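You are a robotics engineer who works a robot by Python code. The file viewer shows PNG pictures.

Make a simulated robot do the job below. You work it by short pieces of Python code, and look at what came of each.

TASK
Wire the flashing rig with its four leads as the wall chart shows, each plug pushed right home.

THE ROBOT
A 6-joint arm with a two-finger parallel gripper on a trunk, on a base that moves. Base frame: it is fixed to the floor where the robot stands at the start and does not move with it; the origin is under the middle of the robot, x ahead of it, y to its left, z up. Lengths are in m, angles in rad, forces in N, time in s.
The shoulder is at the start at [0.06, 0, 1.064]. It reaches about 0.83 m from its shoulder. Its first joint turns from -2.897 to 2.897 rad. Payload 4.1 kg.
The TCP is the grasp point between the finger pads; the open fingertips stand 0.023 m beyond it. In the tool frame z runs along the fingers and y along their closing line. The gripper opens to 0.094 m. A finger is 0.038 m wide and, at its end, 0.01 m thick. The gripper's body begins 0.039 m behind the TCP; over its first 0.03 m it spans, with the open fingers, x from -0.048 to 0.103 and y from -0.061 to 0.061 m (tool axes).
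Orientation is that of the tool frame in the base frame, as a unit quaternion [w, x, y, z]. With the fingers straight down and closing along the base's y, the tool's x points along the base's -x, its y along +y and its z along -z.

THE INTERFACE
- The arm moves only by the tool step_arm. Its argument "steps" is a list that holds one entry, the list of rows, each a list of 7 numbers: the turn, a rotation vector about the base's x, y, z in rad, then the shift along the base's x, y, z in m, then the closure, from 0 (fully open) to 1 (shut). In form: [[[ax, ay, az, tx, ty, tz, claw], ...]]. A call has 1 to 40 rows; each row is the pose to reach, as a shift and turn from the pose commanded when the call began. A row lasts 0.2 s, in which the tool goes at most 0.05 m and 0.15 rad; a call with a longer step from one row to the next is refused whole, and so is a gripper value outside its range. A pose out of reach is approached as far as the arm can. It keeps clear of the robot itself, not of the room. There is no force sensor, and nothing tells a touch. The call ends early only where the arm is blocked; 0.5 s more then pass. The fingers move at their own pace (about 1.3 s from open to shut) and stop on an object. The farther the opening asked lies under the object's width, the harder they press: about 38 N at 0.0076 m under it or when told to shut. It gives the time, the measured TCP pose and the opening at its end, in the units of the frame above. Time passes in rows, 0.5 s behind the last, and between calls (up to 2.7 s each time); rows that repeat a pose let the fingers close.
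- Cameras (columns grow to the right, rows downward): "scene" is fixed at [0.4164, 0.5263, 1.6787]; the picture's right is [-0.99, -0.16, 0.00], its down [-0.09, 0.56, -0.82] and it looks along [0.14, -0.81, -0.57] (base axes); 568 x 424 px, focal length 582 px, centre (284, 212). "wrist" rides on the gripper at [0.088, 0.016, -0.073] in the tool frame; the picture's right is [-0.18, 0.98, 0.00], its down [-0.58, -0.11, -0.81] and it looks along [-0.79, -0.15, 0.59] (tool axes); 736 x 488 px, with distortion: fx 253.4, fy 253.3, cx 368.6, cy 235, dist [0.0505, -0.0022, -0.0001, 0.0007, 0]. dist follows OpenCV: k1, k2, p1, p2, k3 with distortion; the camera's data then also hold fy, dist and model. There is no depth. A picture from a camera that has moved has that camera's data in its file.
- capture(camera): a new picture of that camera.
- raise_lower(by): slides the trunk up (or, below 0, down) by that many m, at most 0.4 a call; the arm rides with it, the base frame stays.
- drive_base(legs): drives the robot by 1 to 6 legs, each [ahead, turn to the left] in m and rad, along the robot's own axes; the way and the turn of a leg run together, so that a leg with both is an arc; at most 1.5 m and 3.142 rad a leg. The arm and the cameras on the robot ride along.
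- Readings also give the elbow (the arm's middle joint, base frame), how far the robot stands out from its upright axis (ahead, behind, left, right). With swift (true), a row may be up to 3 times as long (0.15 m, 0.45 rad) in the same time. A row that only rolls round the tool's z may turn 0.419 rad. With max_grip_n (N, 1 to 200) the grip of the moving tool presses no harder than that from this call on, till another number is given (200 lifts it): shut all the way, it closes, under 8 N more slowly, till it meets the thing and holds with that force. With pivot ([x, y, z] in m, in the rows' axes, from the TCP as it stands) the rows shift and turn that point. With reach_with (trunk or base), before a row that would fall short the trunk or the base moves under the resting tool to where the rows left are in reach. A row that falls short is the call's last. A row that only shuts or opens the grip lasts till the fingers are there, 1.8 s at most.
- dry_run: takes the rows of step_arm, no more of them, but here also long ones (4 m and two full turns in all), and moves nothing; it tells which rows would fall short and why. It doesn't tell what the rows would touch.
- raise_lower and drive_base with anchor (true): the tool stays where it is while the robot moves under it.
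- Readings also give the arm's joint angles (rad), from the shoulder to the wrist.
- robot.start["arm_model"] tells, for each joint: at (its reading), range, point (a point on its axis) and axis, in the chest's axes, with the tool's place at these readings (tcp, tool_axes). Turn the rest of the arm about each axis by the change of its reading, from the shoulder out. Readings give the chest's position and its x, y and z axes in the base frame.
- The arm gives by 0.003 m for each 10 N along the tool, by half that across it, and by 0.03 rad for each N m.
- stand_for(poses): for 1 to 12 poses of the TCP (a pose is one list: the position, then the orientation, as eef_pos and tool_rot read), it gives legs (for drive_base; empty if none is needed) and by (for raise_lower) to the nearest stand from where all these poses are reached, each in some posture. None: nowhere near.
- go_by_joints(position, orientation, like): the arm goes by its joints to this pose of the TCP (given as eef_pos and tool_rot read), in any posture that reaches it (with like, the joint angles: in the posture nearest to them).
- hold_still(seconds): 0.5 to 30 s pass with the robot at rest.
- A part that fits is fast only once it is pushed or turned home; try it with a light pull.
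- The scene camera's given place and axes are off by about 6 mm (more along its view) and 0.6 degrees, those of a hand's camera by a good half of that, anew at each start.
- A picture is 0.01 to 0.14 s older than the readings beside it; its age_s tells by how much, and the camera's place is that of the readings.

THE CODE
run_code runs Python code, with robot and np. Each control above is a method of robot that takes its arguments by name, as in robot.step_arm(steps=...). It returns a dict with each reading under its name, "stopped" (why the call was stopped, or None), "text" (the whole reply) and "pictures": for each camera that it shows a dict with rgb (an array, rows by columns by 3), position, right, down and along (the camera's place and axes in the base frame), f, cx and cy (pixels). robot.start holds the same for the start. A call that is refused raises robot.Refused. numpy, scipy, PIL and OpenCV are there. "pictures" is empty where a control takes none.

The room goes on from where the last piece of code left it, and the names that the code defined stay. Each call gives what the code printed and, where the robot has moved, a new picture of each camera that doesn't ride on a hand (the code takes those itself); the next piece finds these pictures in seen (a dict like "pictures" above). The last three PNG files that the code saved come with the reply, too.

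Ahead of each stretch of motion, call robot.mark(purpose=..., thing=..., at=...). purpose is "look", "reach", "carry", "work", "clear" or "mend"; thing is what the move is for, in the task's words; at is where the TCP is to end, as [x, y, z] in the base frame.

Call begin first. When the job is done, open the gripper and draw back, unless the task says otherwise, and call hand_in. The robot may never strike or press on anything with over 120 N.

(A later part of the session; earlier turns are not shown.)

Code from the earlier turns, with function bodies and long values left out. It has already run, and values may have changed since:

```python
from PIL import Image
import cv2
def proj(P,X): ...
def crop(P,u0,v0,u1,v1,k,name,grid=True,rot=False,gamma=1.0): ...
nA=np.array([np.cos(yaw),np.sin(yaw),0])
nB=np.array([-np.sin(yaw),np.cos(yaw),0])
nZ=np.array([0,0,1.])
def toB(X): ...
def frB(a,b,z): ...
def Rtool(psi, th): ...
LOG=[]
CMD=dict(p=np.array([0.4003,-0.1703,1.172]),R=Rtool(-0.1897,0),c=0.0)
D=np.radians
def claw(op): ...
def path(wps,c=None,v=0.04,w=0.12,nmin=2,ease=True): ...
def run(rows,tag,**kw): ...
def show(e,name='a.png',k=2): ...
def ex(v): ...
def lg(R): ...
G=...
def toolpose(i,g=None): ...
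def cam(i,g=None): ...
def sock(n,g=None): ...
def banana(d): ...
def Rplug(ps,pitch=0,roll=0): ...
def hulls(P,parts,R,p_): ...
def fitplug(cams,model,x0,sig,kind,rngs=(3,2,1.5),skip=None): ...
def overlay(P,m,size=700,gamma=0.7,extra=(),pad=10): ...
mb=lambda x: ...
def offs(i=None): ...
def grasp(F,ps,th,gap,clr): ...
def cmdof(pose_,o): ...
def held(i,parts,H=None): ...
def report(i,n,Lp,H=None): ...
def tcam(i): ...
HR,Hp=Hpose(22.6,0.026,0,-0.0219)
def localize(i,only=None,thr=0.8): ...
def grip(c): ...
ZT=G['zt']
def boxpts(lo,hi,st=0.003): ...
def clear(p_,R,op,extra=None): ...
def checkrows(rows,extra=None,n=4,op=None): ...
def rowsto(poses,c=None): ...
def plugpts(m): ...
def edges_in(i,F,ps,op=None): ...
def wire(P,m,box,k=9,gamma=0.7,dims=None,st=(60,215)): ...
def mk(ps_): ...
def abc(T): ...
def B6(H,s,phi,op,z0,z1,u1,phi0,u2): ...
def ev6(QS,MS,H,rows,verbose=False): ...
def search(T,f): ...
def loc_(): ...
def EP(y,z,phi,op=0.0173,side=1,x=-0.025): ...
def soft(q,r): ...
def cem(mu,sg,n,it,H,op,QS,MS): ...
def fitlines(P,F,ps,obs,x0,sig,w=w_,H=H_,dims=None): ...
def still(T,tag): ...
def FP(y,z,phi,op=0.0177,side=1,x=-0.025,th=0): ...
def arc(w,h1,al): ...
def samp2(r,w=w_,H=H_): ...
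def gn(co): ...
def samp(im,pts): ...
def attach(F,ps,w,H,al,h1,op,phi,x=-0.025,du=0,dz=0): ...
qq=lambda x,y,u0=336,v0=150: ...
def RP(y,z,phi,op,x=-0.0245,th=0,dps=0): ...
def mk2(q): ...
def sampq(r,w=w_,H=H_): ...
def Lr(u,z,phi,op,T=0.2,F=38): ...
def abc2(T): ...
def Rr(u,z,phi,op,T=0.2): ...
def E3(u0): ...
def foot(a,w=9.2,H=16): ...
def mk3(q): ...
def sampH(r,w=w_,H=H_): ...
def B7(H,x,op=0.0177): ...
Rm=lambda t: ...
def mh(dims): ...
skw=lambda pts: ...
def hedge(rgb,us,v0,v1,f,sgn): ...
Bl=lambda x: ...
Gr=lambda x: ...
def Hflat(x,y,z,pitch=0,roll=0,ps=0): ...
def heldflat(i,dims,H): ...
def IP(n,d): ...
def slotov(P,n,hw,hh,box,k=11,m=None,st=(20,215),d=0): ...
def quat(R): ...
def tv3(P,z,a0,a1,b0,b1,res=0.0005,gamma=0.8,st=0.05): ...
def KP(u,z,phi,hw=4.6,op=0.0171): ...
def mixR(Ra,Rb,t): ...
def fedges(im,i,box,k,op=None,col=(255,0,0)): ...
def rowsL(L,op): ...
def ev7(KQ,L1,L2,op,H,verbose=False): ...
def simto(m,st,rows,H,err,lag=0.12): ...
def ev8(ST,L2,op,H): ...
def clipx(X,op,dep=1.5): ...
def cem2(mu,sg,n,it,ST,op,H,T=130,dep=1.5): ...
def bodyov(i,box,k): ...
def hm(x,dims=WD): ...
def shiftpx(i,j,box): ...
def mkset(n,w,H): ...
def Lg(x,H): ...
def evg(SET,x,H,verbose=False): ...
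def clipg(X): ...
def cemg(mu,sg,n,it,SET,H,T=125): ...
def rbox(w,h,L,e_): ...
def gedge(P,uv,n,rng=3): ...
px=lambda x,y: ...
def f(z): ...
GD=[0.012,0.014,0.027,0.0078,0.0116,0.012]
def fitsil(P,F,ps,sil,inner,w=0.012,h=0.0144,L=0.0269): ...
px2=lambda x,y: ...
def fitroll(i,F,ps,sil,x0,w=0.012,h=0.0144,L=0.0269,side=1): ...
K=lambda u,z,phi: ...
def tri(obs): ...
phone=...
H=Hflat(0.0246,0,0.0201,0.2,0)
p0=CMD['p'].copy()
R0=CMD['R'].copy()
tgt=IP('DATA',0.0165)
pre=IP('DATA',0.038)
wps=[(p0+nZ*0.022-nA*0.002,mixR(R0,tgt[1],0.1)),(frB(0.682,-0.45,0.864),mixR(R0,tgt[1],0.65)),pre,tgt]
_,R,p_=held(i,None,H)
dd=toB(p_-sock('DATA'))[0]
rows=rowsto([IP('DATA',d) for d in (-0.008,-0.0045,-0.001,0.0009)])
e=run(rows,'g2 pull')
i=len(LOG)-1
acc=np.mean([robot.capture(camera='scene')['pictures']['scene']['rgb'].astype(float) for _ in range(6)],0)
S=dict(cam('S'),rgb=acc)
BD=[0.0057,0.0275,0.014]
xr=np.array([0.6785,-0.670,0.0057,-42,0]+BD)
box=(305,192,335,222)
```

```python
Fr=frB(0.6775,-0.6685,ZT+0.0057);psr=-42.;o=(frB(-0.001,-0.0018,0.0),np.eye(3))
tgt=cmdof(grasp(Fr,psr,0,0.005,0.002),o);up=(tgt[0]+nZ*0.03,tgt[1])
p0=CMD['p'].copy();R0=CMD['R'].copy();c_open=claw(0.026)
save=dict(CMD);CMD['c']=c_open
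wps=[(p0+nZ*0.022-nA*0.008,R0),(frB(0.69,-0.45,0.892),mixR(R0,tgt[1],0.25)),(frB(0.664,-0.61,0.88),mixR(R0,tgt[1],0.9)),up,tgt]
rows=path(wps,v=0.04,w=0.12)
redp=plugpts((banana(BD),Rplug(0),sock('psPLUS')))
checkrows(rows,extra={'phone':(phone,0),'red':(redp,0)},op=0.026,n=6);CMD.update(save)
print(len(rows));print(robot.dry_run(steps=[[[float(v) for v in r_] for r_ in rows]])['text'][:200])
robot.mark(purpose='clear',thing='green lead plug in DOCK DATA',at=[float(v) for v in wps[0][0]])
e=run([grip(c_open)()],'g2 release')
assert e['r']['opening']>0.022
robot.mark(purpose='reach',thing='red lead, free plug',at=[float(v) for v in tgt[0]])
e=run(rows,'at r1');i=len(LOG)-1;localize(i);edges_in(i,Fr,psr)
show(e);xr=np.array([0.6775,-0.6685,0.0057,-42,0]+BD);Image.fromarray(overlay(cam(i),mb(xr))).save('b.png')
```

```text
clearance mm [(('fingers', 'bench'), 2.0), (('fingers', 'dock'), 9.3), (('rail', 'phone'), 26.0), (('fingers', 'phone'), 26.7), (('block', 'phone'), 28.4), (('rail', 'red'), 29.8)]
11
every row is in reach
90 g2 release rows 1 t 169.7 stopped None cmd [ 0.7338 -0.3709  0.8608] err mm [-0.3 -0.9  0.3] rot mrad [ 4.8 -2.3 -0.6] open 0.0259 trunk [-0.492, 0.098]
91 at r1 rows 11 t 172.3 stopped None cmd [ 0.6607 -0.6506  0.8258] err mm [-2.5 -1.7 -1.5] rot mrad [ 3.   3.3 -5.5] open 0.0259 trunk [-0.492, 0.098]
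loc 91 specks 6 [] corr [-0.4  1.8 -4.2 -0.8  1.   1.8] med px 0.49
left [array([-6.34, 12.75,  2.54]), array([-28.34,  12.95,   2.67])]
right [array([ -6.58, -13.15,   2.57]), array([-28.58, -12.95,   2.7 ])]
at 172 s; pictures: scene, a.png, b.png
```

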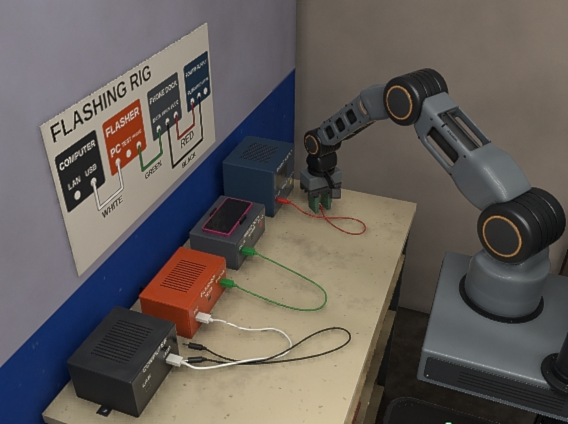

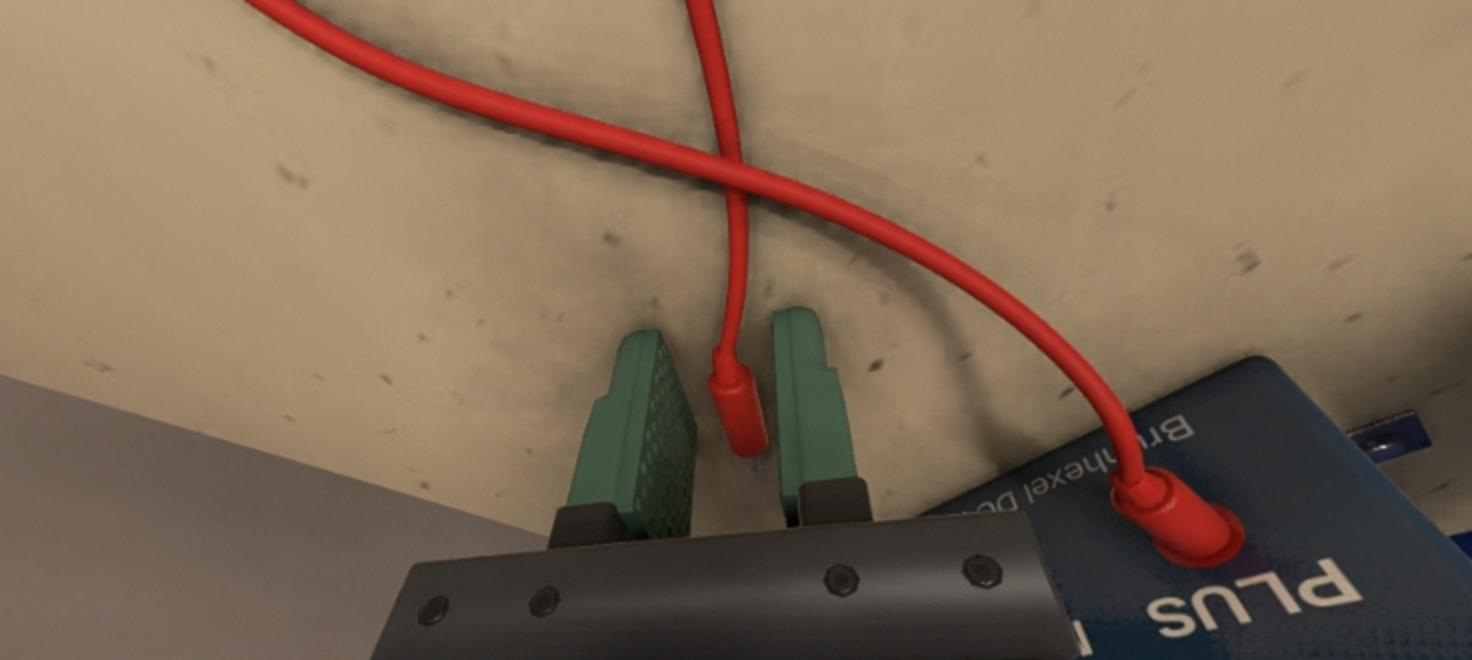

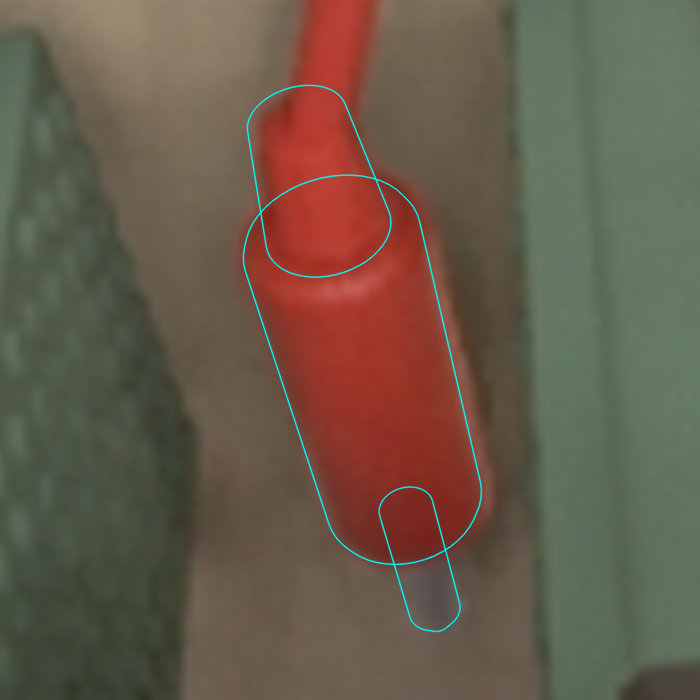

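```python
e=run([grip(1.0)(),grip(1.0)()],'grip r1');i=len(LOG)-1
B_=np.diag([-1.,1,-1])
def mbh(x): return banana(BD),B_@ex([0,0,D(x[4])])@ex([0,D(x[3]),0]),B_@np.array([x[0],x[1],-x[2]])
box=(338,160,392,245)
x0=[0.0253,0,0.0193,0,0]
def circov(P,m,box,k=11,st=(5,215)):
    im=wire(P,None,box,k=k,st=st)
    for Hh in hulls(P,*m): cv2.polylines(im,[np.round(((Hh-box[:2]+.5)*k-.5)*16).astype(np.int32)],True,(0,255,255),1,cv2.LINE_AA,4)
    return im
Image.fromarray(np.concatenate([wire(tcam(i),None,box,k=11,st=(5,215)),circov(tcam(i),mbh(x0),box)],1)).save('b.png')
```

```text
92 grip r1 rows 2 t 173.3 stopped None cmd [ 0.6607 -0.6506  0.8258] err mm [-2.4 -1.7 -1.5] rot mrad [ 3.   3.3 -5.5] open 0.0103 trunk [-0.492, 0.098]
at 173 s; pictures: scene, b.png
```

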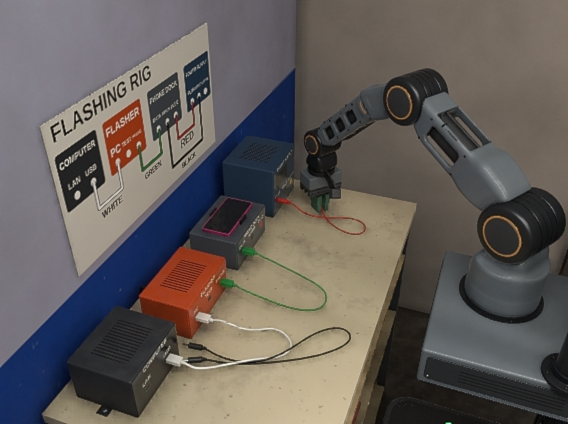

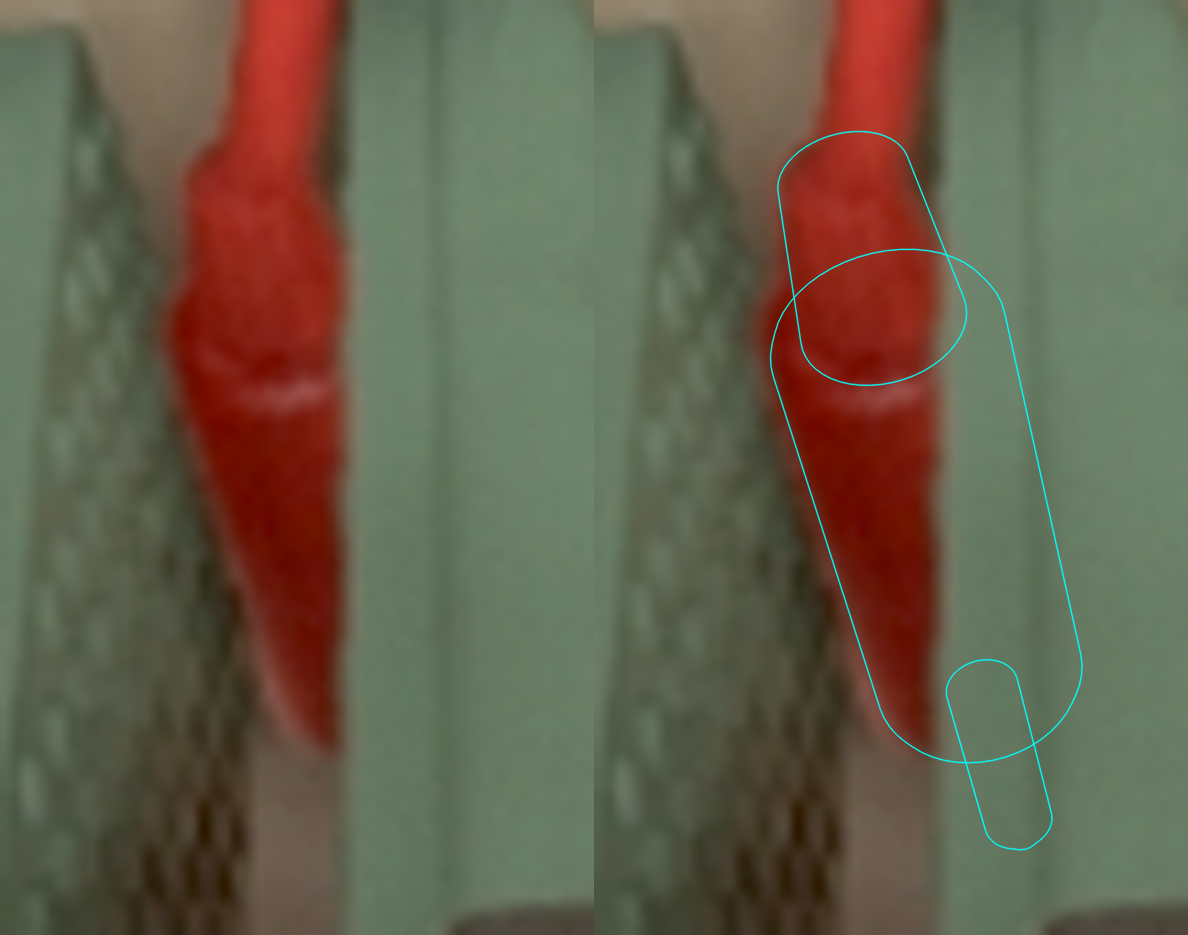

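```python
def linesov(P,box,k,L3,col,im=None):
    if im is None: im=wire(P,None,box,k=k,st=(0,170))
    for X in L3: cv2.polylines(im,[np.round(((proj(P,X)-box[:2]+.5)*k-.5)*16).astype(np.int32)],False,col,1,cv2.LINE_AA,4)
    return im
fa=lambda b,z:frB(G['A']+G['dy']*(b+0.36),b,z)
t=np.linspace(0,2*np.pi,40);ring=sock('psPLUS')+0.008*(np.outer(np.cos(t),nB)+np.outer(np.sin(t),nZ))
L3=[np.array([fa(b,ZT) for b in np.linspace(-0.5675,-0.7275,12)]),np.array([fa(-0.5675,z) for z in np.linspace(ZT,0.9,12)]),ring]
box=(450,160,690,310);tvs=G['tv'][91].copy()
im=linesov(cam(91),box,6,L3,(255,255,0));G['tv'][91]=np.zeros(6);im=linesov(cam(91),box,6,L3,(0,255,255),im);P0_=cam(91);G['tv'][91]=tvs
Image.fromarray(im).save('a.png')
L3s=np.c_[G['L'],np.full(len(G['L']),G['zt'])];im=np.ascontiguousarray(cv2.resize(LOG[91]['P']['rgb'][:300],None,fx=2,fy=2,interpolation=cv2.INTER_CUBIC))
for Pc,col in((P0_,(0,255,255)),(cam(91),(255,255,0))):
    ok=(L3s-Pc['position'])@Pc['along']>0.05
    for u,v in proj(Pc,L3s[ok]):
        if 0<u<736 and 0<v<300: cv2.circle(im,(int(round((2*u+.5)*16)),int(round((2*v+.5)*16))),7*16,col,1,cv2.LINE_AA,4)
Image.fromarray(im).save('b.png')
print([(j,round(1000*G['tv'][j][5],1)) for j in sorted(k_ for k_ in G['tv'] if isinstance(k_,int))])
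```

```text
[(0, np.float64(-0.0)), (1, np.float64(0.2)), (2, np.float64(0.1)), (3, np.float64(-0.0)), (4, np.float64(0.2)), (5, np.float64(0.2)), (6, np.float64(-0.3)), (7, np.float64(0.1)), (8, np.float64(-0.1)), (9, np.float64(0.1)), (10, np.float64(0.8)), (11, np.float64(0.7)), (12, np.float64(0.5)), (14, np.float64(-0.2)), (15, np.float64(-0.5)), (16, np.float64(-0.7)), (17, np.float64(-0.2)), (18, np.float64(0.0)), (19, np.float64(0.0)), (20, np.float64(-0.5)), (21, np.float64(-0.1)), (22, np.float64(-0.2)), (23, np.float64(0.4)), (24, np.float64(-0.4)), (25, np.float64(-0.1)), (26, np.float64(0.0)), (27, np.float64(0.6)), (28, np.float64(-0.3)), (29, np.float64(-0.1)), (30, np.float64(0.1)), (31, np.float64(0.8)), (32, np.float64(0.6)), (33, np.float64(-0.9)), (34, np.float64(0.1)), (35, np.float64(0.5)), (36, np.float64(0.4)), (37, np.float64(0.3)), (38, np.float64(-0.1)), (39, np.float64(-0.3)), (41, np.float64(-0.0)), (42, np.float64(-0.1)), (43, np.float64(-0.4)), (44, np.float64(0.3)), (45, np.float64(-0.7)), (46, np.float64(-0.8)), (47, np.float64(-0.4)), (49, np.float64(-0.3)), (50, np.float64(-0.3)), (51, np.float64(-0.3)), (52, np.float64(-0.2)), (53, np.float64(0.4)), (54, np.float64(-0.1)), (55, np.float64(-0.1)), (56, np.float64(-0.5)), (58, np.float64(1.1)), (59, np.float64(-0.0)), (60, np.float64(0.3)), (61, np.float64(0.1)), (62, np.float64(0.2)), (64, np.float64(0.3)), (65, np.float64(0.1)), (66, np.float64(-0.4)), (67, np.float64(-0.0)), (69, np.float64(0.2)), (70, np.float64(0.3)), (71, np.float64(0.4)), (72, np.float64(0.0)), (74, np.float64(-0.1)), (75, np.float64(0.1)), (76, np.float64(0.6)), (77, np.float64(-0.1)), (78, np.float64(-0.0)), (79, np.float64(0.8)), (80, np.float64(-0.1)), (81, np.float64(0.4)), (82, np.float64(0.3)), (83, np.float64(0.8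)), (84, np.float64(0.5)), (86, np.float64(-0.3)), (87, np.float64(0.3)), (88, np.float64(0.3)), (89, np.float64(-0.0)), (91, np.float64(1.8))]
at 173 s; pictures: a.png, b.png
```

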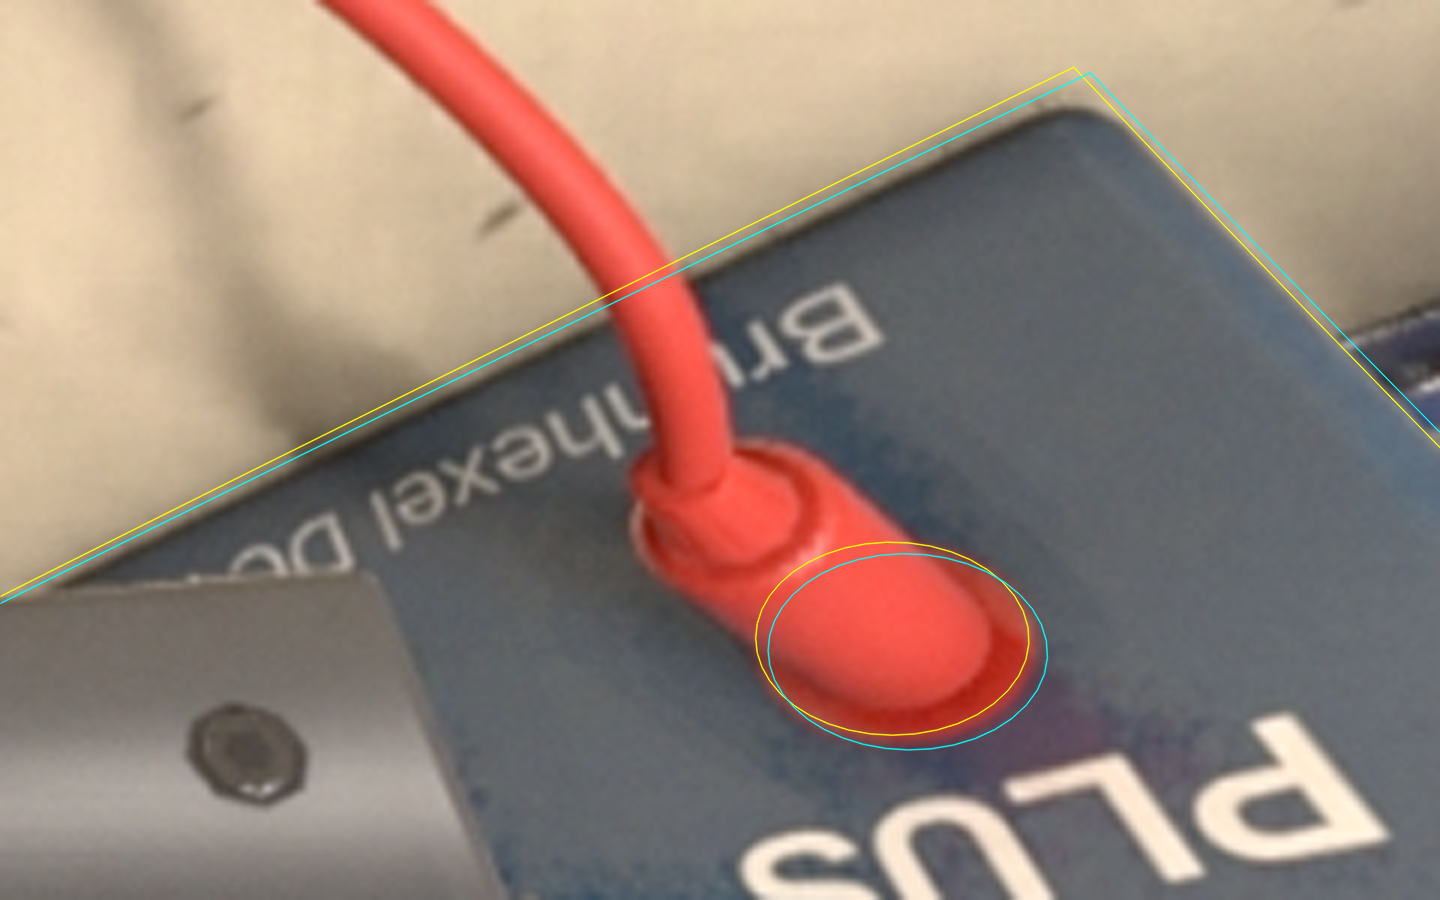

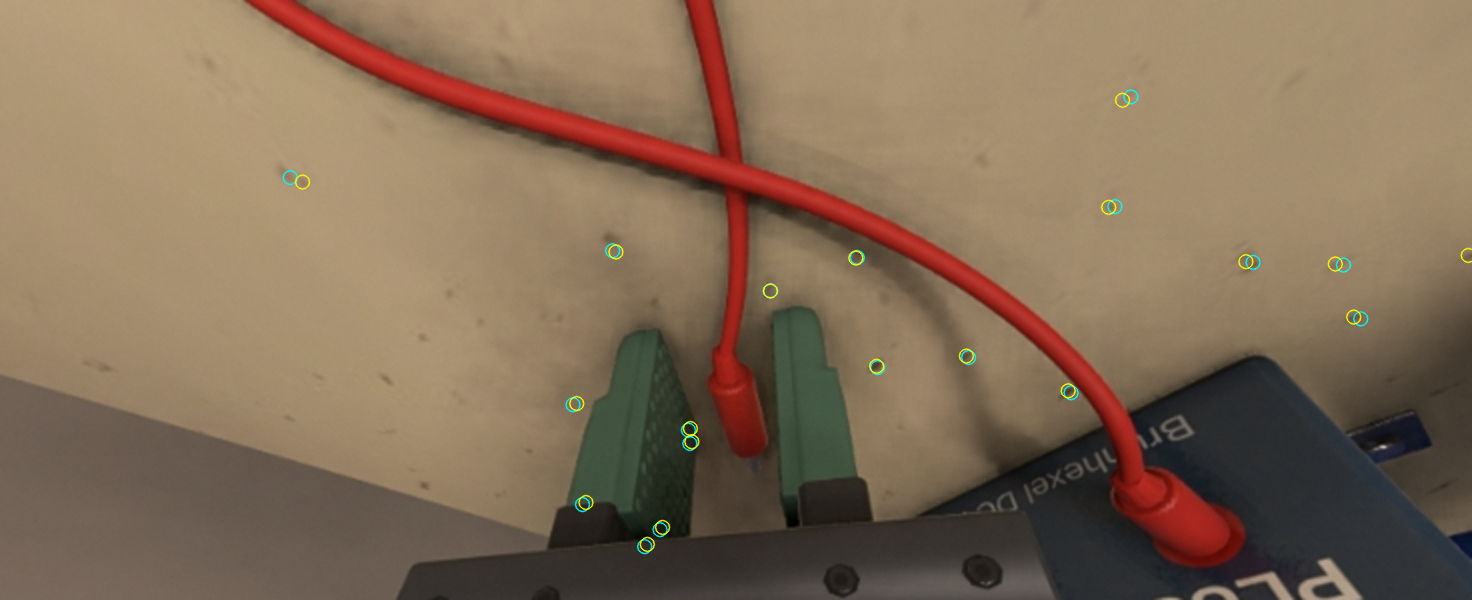

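```python
H=Hflat(0.0248,0,0.0189,0,0);dS=nB*0.0;o=(frB(-0.0012,-0.0012,0),np.eye(3))
p0=CMD['p'].copy();R0=CMD['R'].copy();tgt=IP('dkPLUS',0.02);pre=IP('dkPLUS',0.042)
wps=[(p0+nZ*0.03-nA*0.004+nB*0.004,mixR(R0,tgt[1],0.1)),(frB(0.655,-0.60,0.878),mixR(R0,tgt[1],0.5)),(frB(0.668,-0.525,0.87),mixR(R0,tgt[1],0.92)),pre,tgt]
rows=path(wps,v=0.03,w=0.11);checkrows(rows,extra={'phone':(phone,0),'red':(redp,0)},op=0.0105);print(len(rows))
print(robot.dry_run(steps=[[[float(v) for v in r_] for r_ in rows]])['text'][:200])
robot.mark(purpose='carry',thing='red lead plug to DOCK PLUS',at=[float(v) for v in tgt[0]])
e=run(rows,'dkPLUS 20');i=len(LOG)-1;localize(i,['dkMINUS','psMINUS','EARTH']);report(i,'dkPLUS',0.014,H)
show(e);box=(335,165,400,265)
def bov(i,n,box,k=10):
    P=cam(i);im=circov(P,held(i,banana(BD),H),box,k=k)
    t=np.linspace(0,2*np.pi,40)
    for r_ in(0.008,0.0025): linesov(P,box,k,[sock(n)+r_*(np.outer(np.cos(t),nB)+np.outer(np.sin(t),nZ))],(255,0,255),im)
    return np.concatenate([wire(P,None,box,k=k,st=(5,215)),im],1)
Image.fromarray(bov(i,'dkPLUS',box)).save('b.png')
```

```text
clearance mm [(('fingers', 'bench'), 12.5), (('block', 'phone'), 20.9), (('block', 'dock'), 22.7), (('rail', 'dock'), 24.4)]
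11
every row is in reach
93 dkPLUS 20 rows 11 t 175.9 stopped None cmd [ 0.7142 -0.4807  0.8597] err mm [-0.6 -0.8 -0.2] rot mrad [ 5.8  2.5 -5.4] open 0.0103 trunk [-0.492, 0.098]
loc 93 specks 12 ['dkMINUS', 'psMINUS', 'EARTH'] corr [-0.1  0.2  0.6 -1.1  0.1  0.2] med px 0.15
view 93 shoulder-sock mm [-19.97  -0.16  -0.15] tip-sock [-5.97 -0.3  -0.21] roll,pitch(down+),yaw [ 0.37  0.25 -0.29] | tool-cmd [-1.09 -1.46 -0.04] [ 6.5  4.3 -5.1]
at 176 s; pictures: scene, a.png, b.png
```

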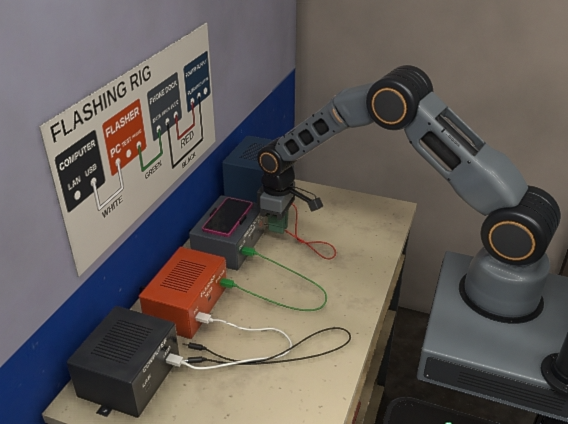

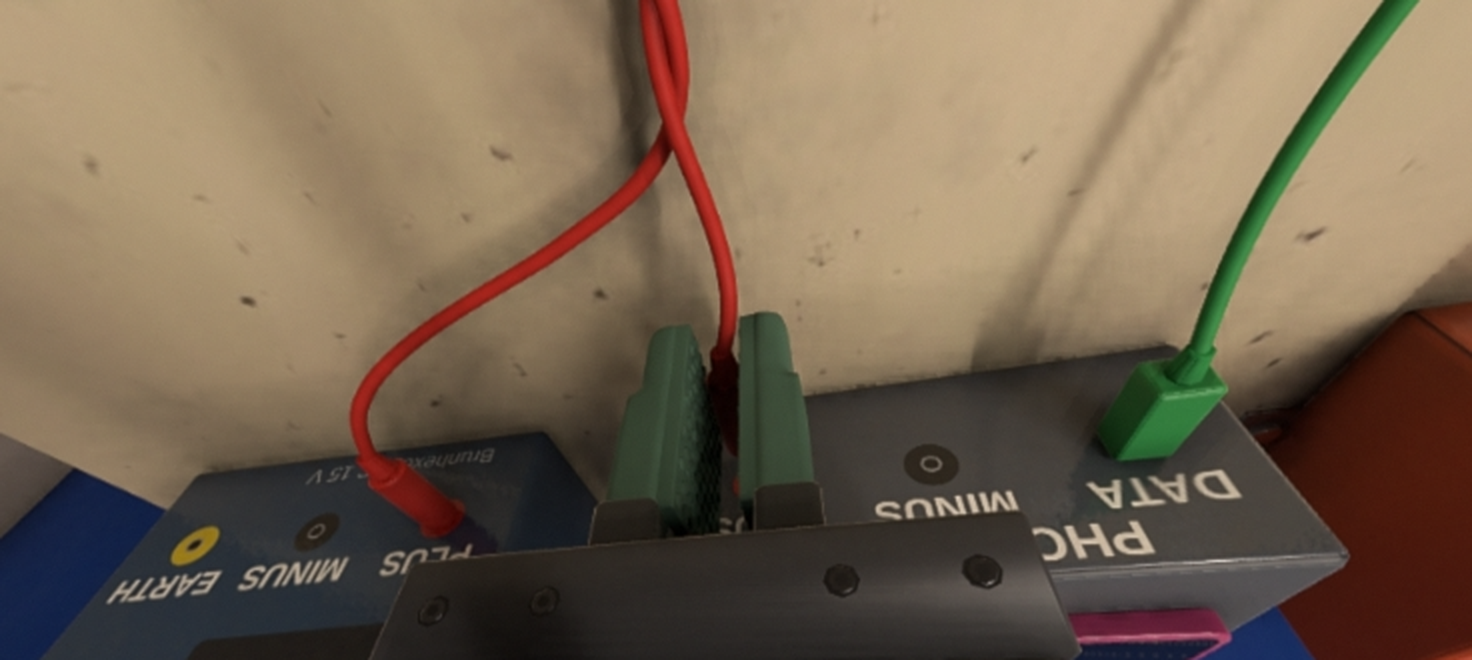

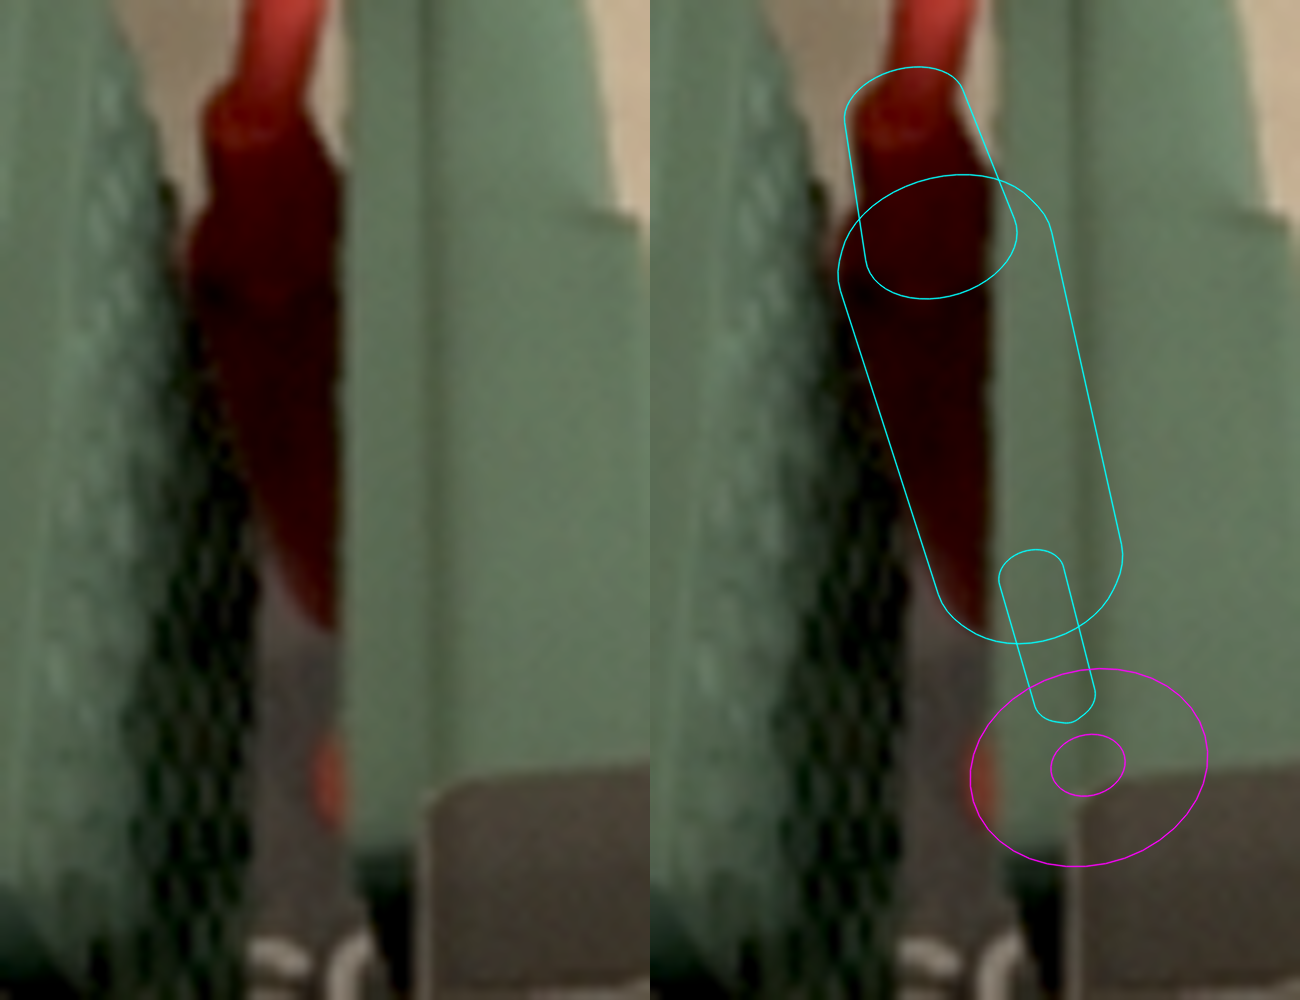

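```python
H=Hflat(0.0245,0,0.0190,0,0);o=offs(93);dS=nZ*0.0001
robot.mark(purpose='work',thing='red lead plug into DOCK PLUS',at=[float(v) for v in IP('dkPLUS',0)[0]])
rows=rowsto([IP('dkPLUS',d) for d in (0.0175,0.015,0.0128,0.0104,0.008)])
e=run(rows,'r1 feed');i=len(LOG)-1;localize(i,['dkMINUS','psMINUS','EARTH']);report(i,'dkPLUS',0.014,H)
_,R,p_=held(i,None,H);dd=toB(p_-sock('dkPLUS'))[0]
if dd>-0.0113:
    rows=rowsto([IP('dkPLUS',d) for d in (0.005,0.002,-0.001,-0.0038,-0.0058)])
    e=run(rows,'r1 push');i=len(LOG)-1;localize(i,['dkMINUS','psMINUS','EARTH']);report(i,'dkPLUS',0.014,H)
Image.fromarray(bov(i,'dkPLUS',box)).save('b.png')
```

```text
94 r1 feed rows 5 t 177.1 stopped None cmd [ 0.7264 -0.4805  0.86  ] err mm [-2.6 -1.5 -1.2] rot mrad [ 8.5  4.5 -2.3] open 0.0103 trunk [-0.492, 0.098]
loc 94 specks 9 ['dkMINUS', 'EARTH'] corr [-0.2 -0.2  0.7 -0.1  0.3  1. ] med px 0.12
view 94 shoulder-sock mm [-9.26  0.22 -0.55] tip-sock [ 4.74  0.19 -0.56] roll,pitch(down+),yaw [0.08 0.05 0.2 ] | tool-cmd [-2.34 -1.4  -0.68] [ 7.9  5.1 -1.6]
95 r1 push rows 5 t 178.4 stopped None cmd [ 0.7402 -0.4806  0.86  ] err mm [-6.9 -1.7  0.1] rot mrad [ 7.7 12.5 -0.3] open 0.0103 trunk [-0.492, 0.098]
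loc 95 specks 12 ['dkMINUS', 'EARTH'] corr [-0.8 -1.4  0.6  0.3 -0.  -0. ] med px 0.14
view 95 shoulder-sock mm [ 0.6   0.08 -0.39] tip-sock [14.6   0.08 -0.47] roll,pitch(down+),yaw [-0.03  0.33  0.29] | tool-cmd [-6.18 -1.46 -0.4 ] [ 5.9 10.1 -0. ]
at 178 s; pictures: scene, b.png
```

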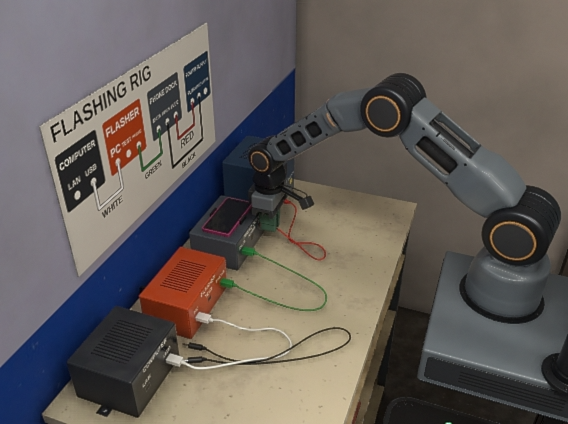

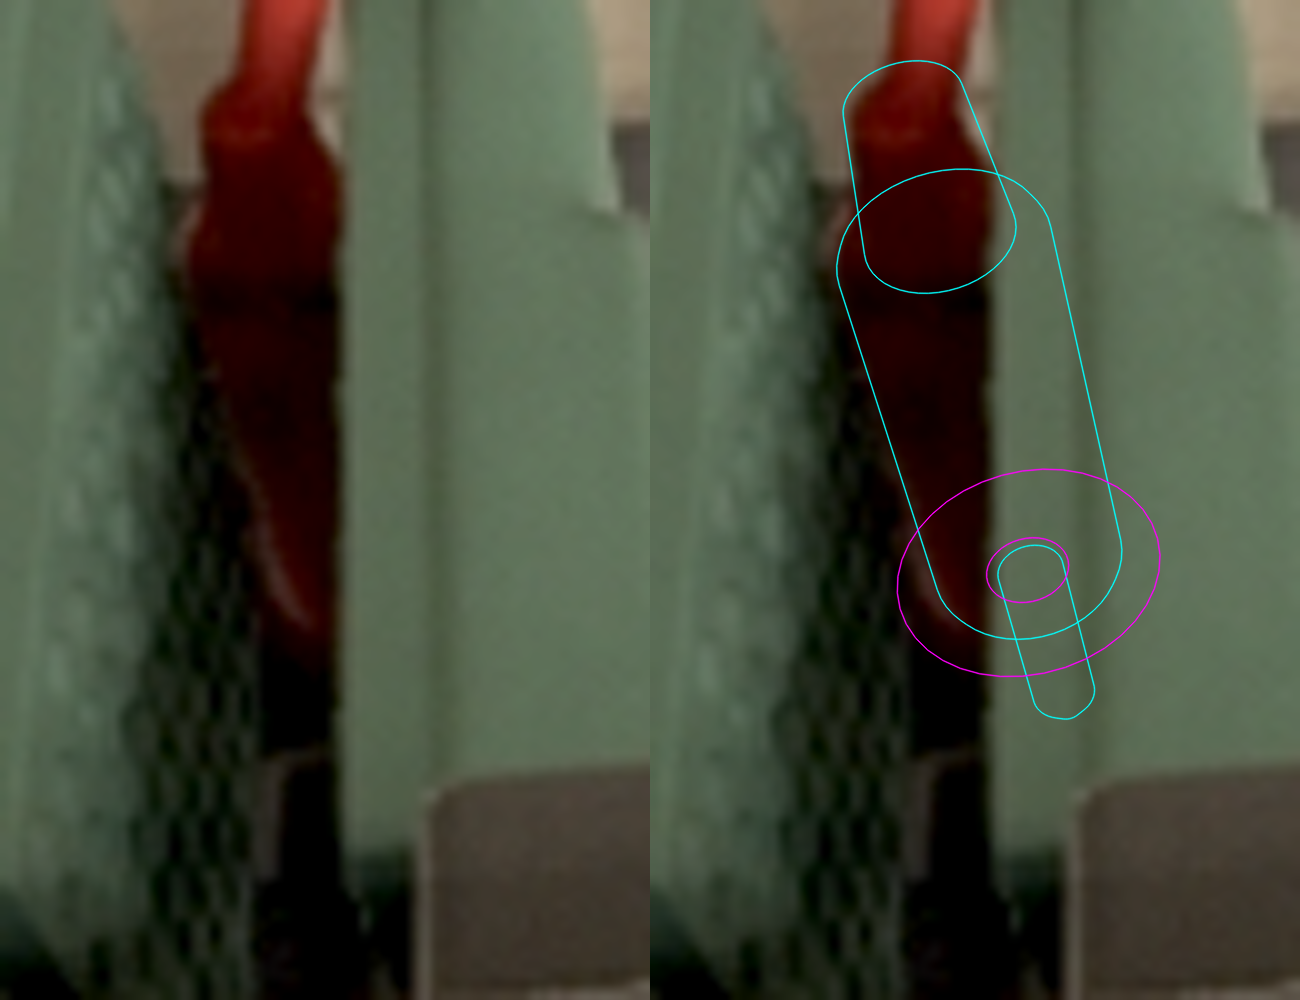

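```python
rows=rowsto([IP('dkPLUS',d) for d in (-0.0068,-0.0035,-0.0008,0.0003)])
e=run(rows,'r1 pull');i=len(LOG)-1;localize(i,['dkMINUS','psMINUS','EARTH']);report(i,'dkPLUS',0.014,H)
def seatov(i,n,d,size=620,dims=None):
    P=cam(i);t=np.linspace(0,2*np.pi,40);rg=sock(n)+0.0082*(np.outer(np.cos(t),nB)+np.outer(np.sin(t),nZ))
    parts=banana(dims or BD);return overlay(P,([parts[0],parts[2]],Rplug(-np.degrees(G['dy'])),sock(n)-nA*d),size=size,extra=[rg],pad=4)
Image.fromarray(np.concatenate([seatov(j,'psPLUS',0.0) for j in(86,93,96)],1)).save('a.png')
crop(cam(96),150,200,240,270,14,'b.png',gamma=0.6)
```

```text
96 r1 pull rows 4 t 179.5 stopped None cmd [ 0.7341 -0.4806  0.86  ] err mm [-1.  -1.6 -0.3] rot mrad [ 3.  -2.  -0.3] open 0.0103 trunk [-0.492, 0.098]
loc 96 specks 12 ['dkMINUS', 'EARTH'] corr [ 0.8 -0.6  1.3  0.1  0.8  0. ] med px 0.12
view 96 shoulder-sock mm [ 0.49  0.11 -0.38] tip-sock [14.49  0.09 -0.28] roll,pitch(down+),yaw [-0.16 -0.38  0.25] | tool-cmd [-0.43 -1.41 -0.68] [ 3.6 -2.3 -0.7]
at 179 s; pictures: scene, a.png, b.png
```

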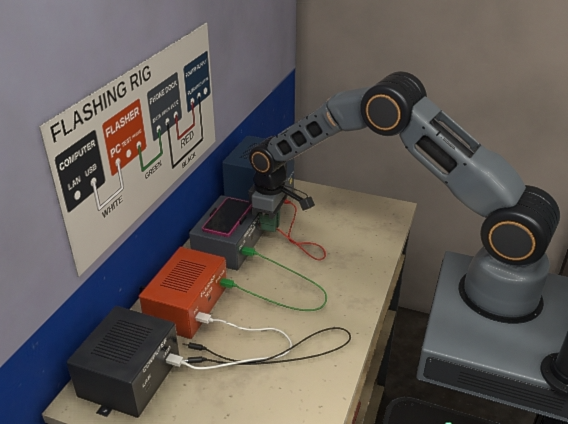

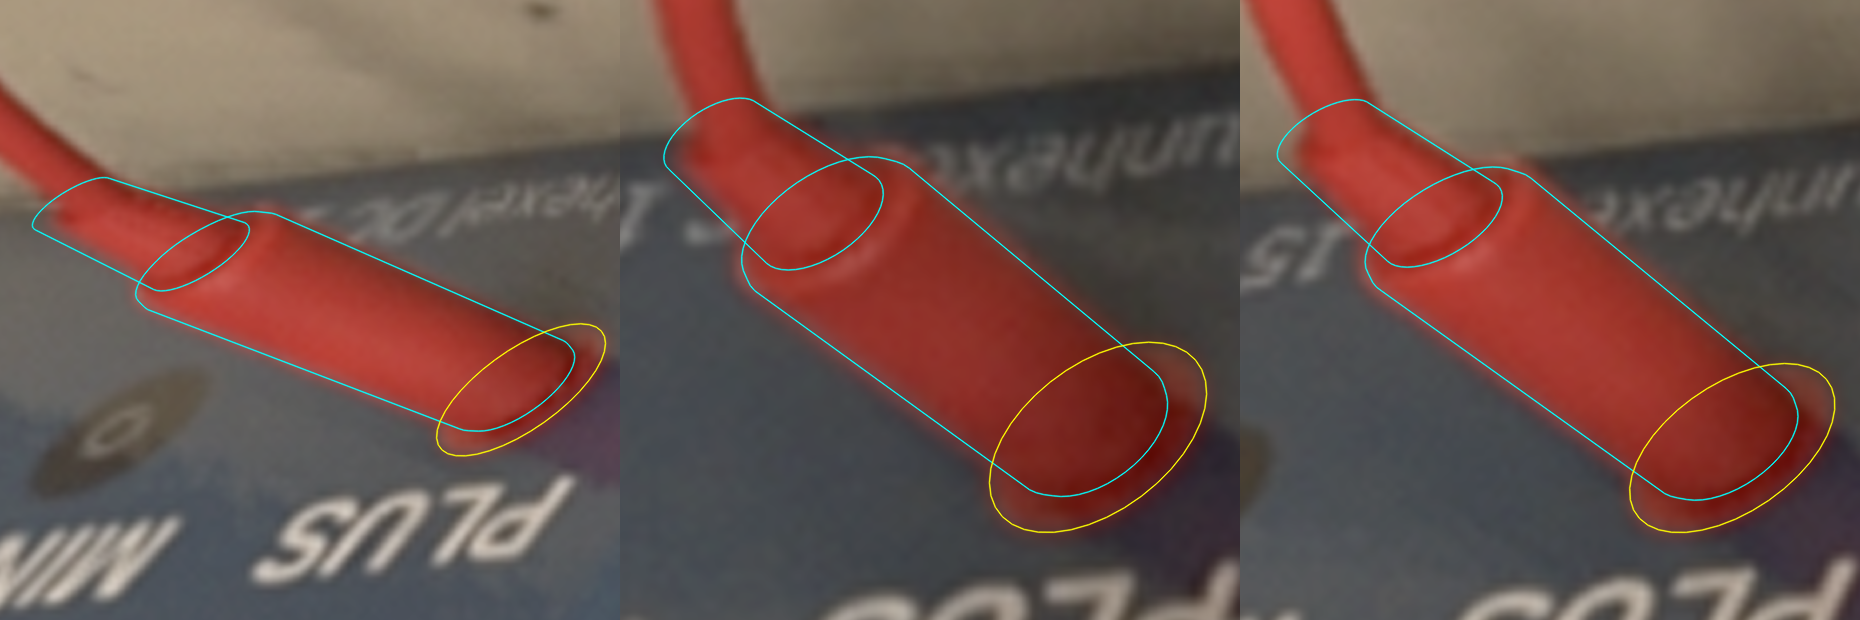

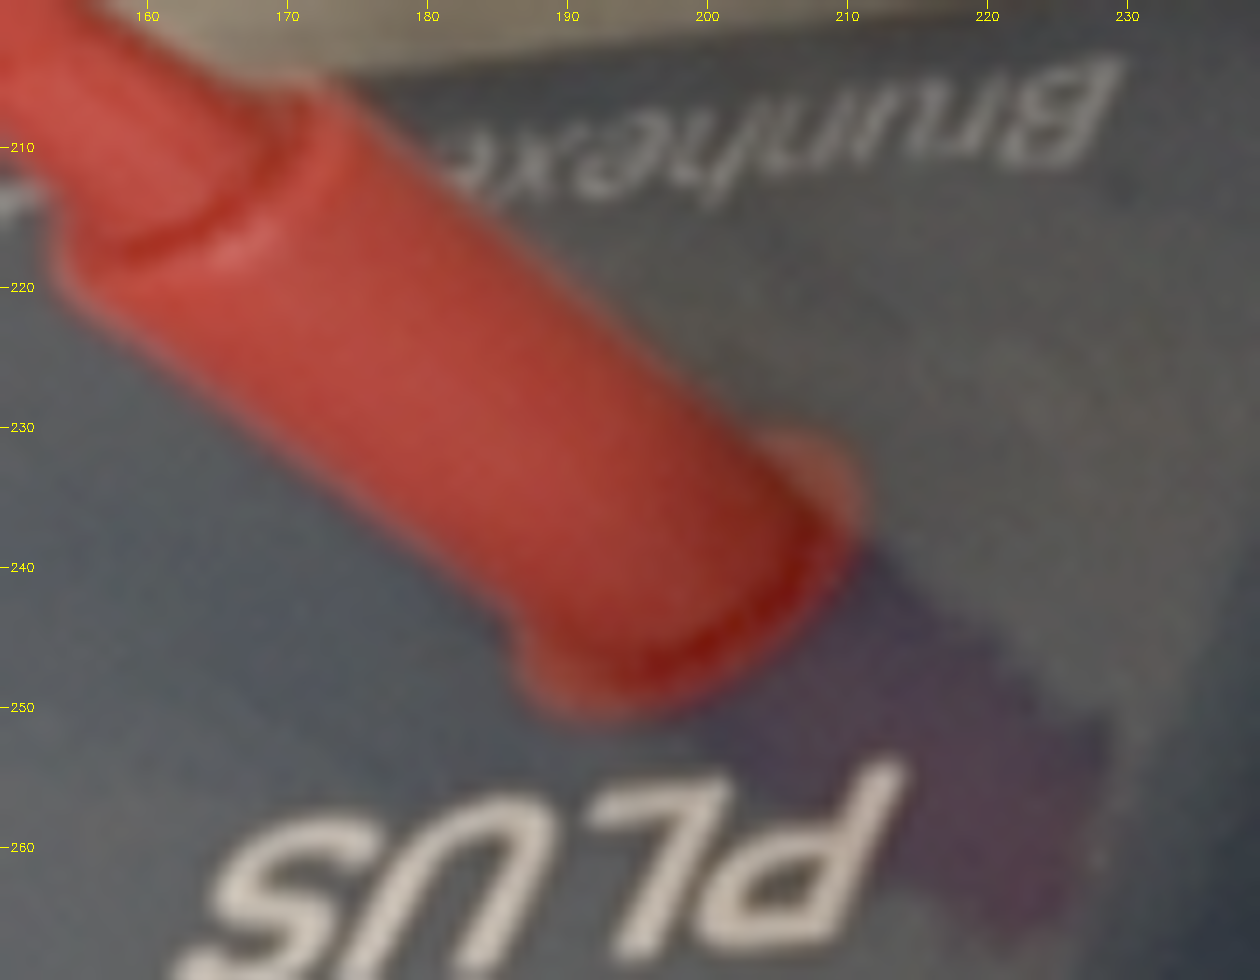

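```python
for j in range(0,16): print(j,LOG[j]['tag'],LOG[j]['r']['opening'],np.round(toB(toolpose(j)[1]),4))
print(np.round(HR,3),np.round(Hp,4),np.round(Rtool(0,D(23))@Hp,4),np.round(np.degrees(lg(Rtool(0,D(23))@HR)),1))
xb1=np.array([0.742,-0.066,0.0058,25,0,0.0058,0.0275,0.014]);xb2=np.array([0.762,-0.1015,0.0058,6,0,0.0058,0.0275,0.014])
Image.fromarray(np.concatenate([np.concatenate([overlay(cam(j),mb(x_),size=450) for j in(47,58,62)],1) for x_ in(xb1,xb2)],0)).save('a.png')
```

```text
0 start 0.0939 [0.2715 0.3169 1.1717]
1 drove 0.0939 [ 0.4242 -0.0955  1.1723]
2 way1 0.07 [ 0.4845 -0.2345  0.9734]
3 pre r2 0.0323 [ 0.4805 -0.3552  0.8649]
4 grip r2 0.0107 [ 0.4743 -0.3549  0.8287]
5 lift r2 0.0107 [ 0.5401 -0.2403  1.1206]
6 lift r2 b 0.0107 [ 0.575  -0.1896  1.2913]
7 pre psPLUS 0.0107 [ 0.6854 -0.5992  0.8628]
8 near psPLUS 0.0107 [ 0.7142 -0.5974  0.8627]
9 push1 0.0107 [ 0.7241 -0.5971  0.863 ]
10 push2 0.0107 [ 0.7303 -0.5974  0.8629]
11 push3 0.0107 [ 0.7306 -0.5974  0.8629]
12 pull 0.0107 [ 0.7305 -0.5973  0.8627]
13 release r2 0.0283 [ 0.7297 -0.5976  0.8625]
14 pre w1 0.0297 [ 0.6938 -0.3112  0.863 ]
15 flick w1 0.0297 [ 0.7017 -0.2985  0.838 ]
[[-0.923  0.    -0.384]
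 [ 0.     1.     0.   ]
 [ 0.384  0.    -0.923]] [-0.0156  0.      0.0302] [ 0.0262  0.     -0.0217] [ 0.  -0.4  0. ]
at 179 s; pictures: a.png
```

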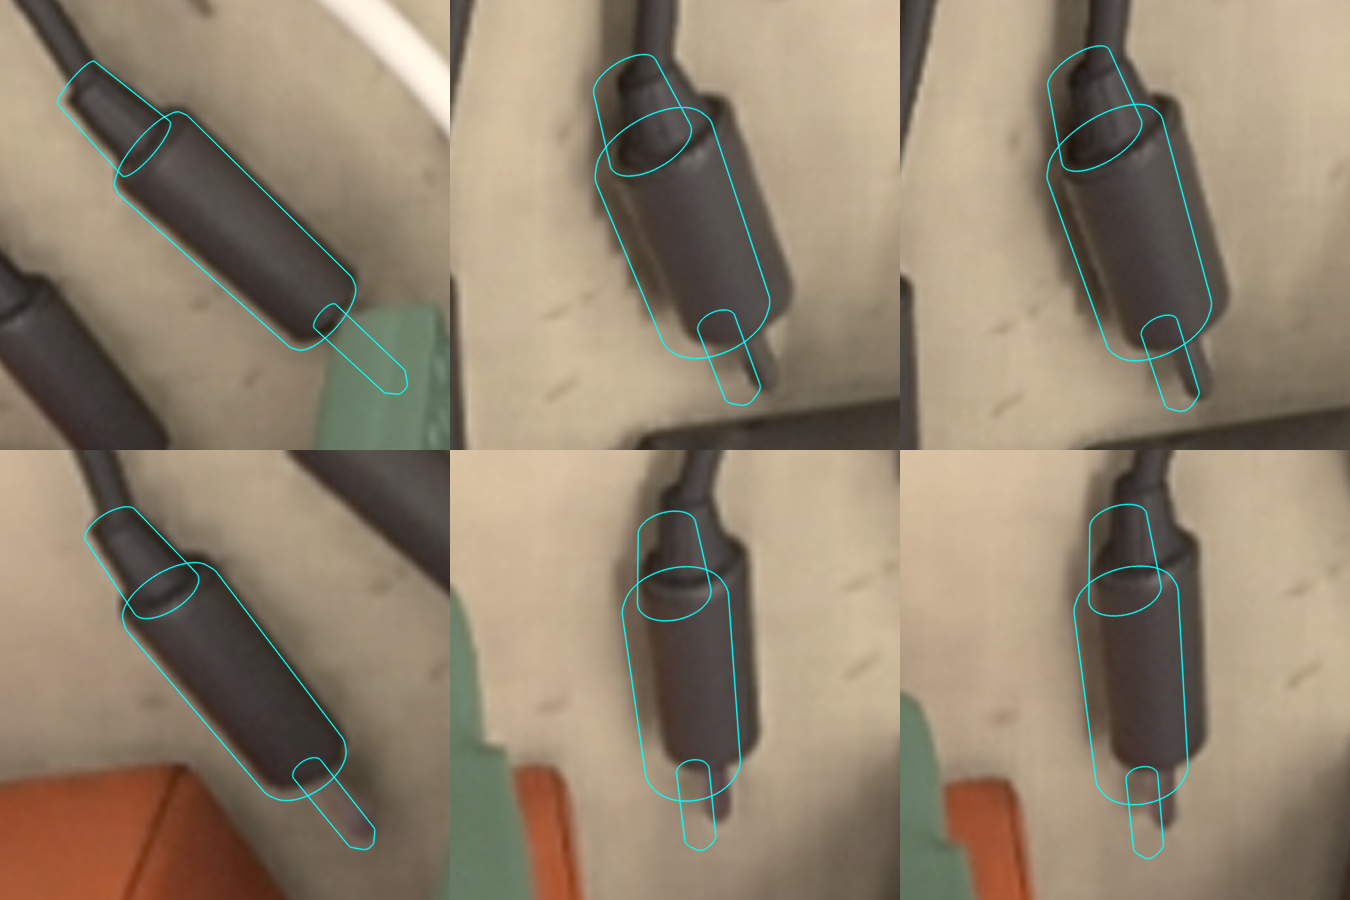

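```python
sig=[0.004,0.004,0.0002,5,0.5,0.0002,0.0005,0.0001]
xb1=fitplug([cam(58),cam(62)],mb,[0.7415,-0.0645,0.0058,25,0,0.0058,0.0272,0.014],sig,'black')
xb2=fitplug([cam(58),cam(62)],mb,[0.7595,-0.099,0.0058,5,0,0.0058,0.0272,0.014],sig,'black')
acc=np.mean([robot.capture(camera='scene')['pictures']['scene']['rgb'].astype(float) for _ in range(8)],0);S=dict(cam('S'),rgb=acc.astype(np.uint8))
Image.fromarray(np.concatenate([np.concatenate([overlay(Pc,mb(x_),size=400) for Pc in(cam(58),cam(62),cam(72),S)],1) for x_ in(xb1,xb2)],0)).save('a.png')
crop(S,215,320,310,380,16,'b.png',gamma=0.9)
```

```text
fit [ 0.7442 -0.0621  0.0015 25.5564  1.4502  0.006   0.0279  0.014 ] n [70, 76] med px 0.18
fit [ 0.7572 -0.0995  0.0059  6.2281 -0.0176  0.0059  0.0273  0.014 ] n [66, 71] med px 0.06
at 179 s; pictures: a.png, b.png
```

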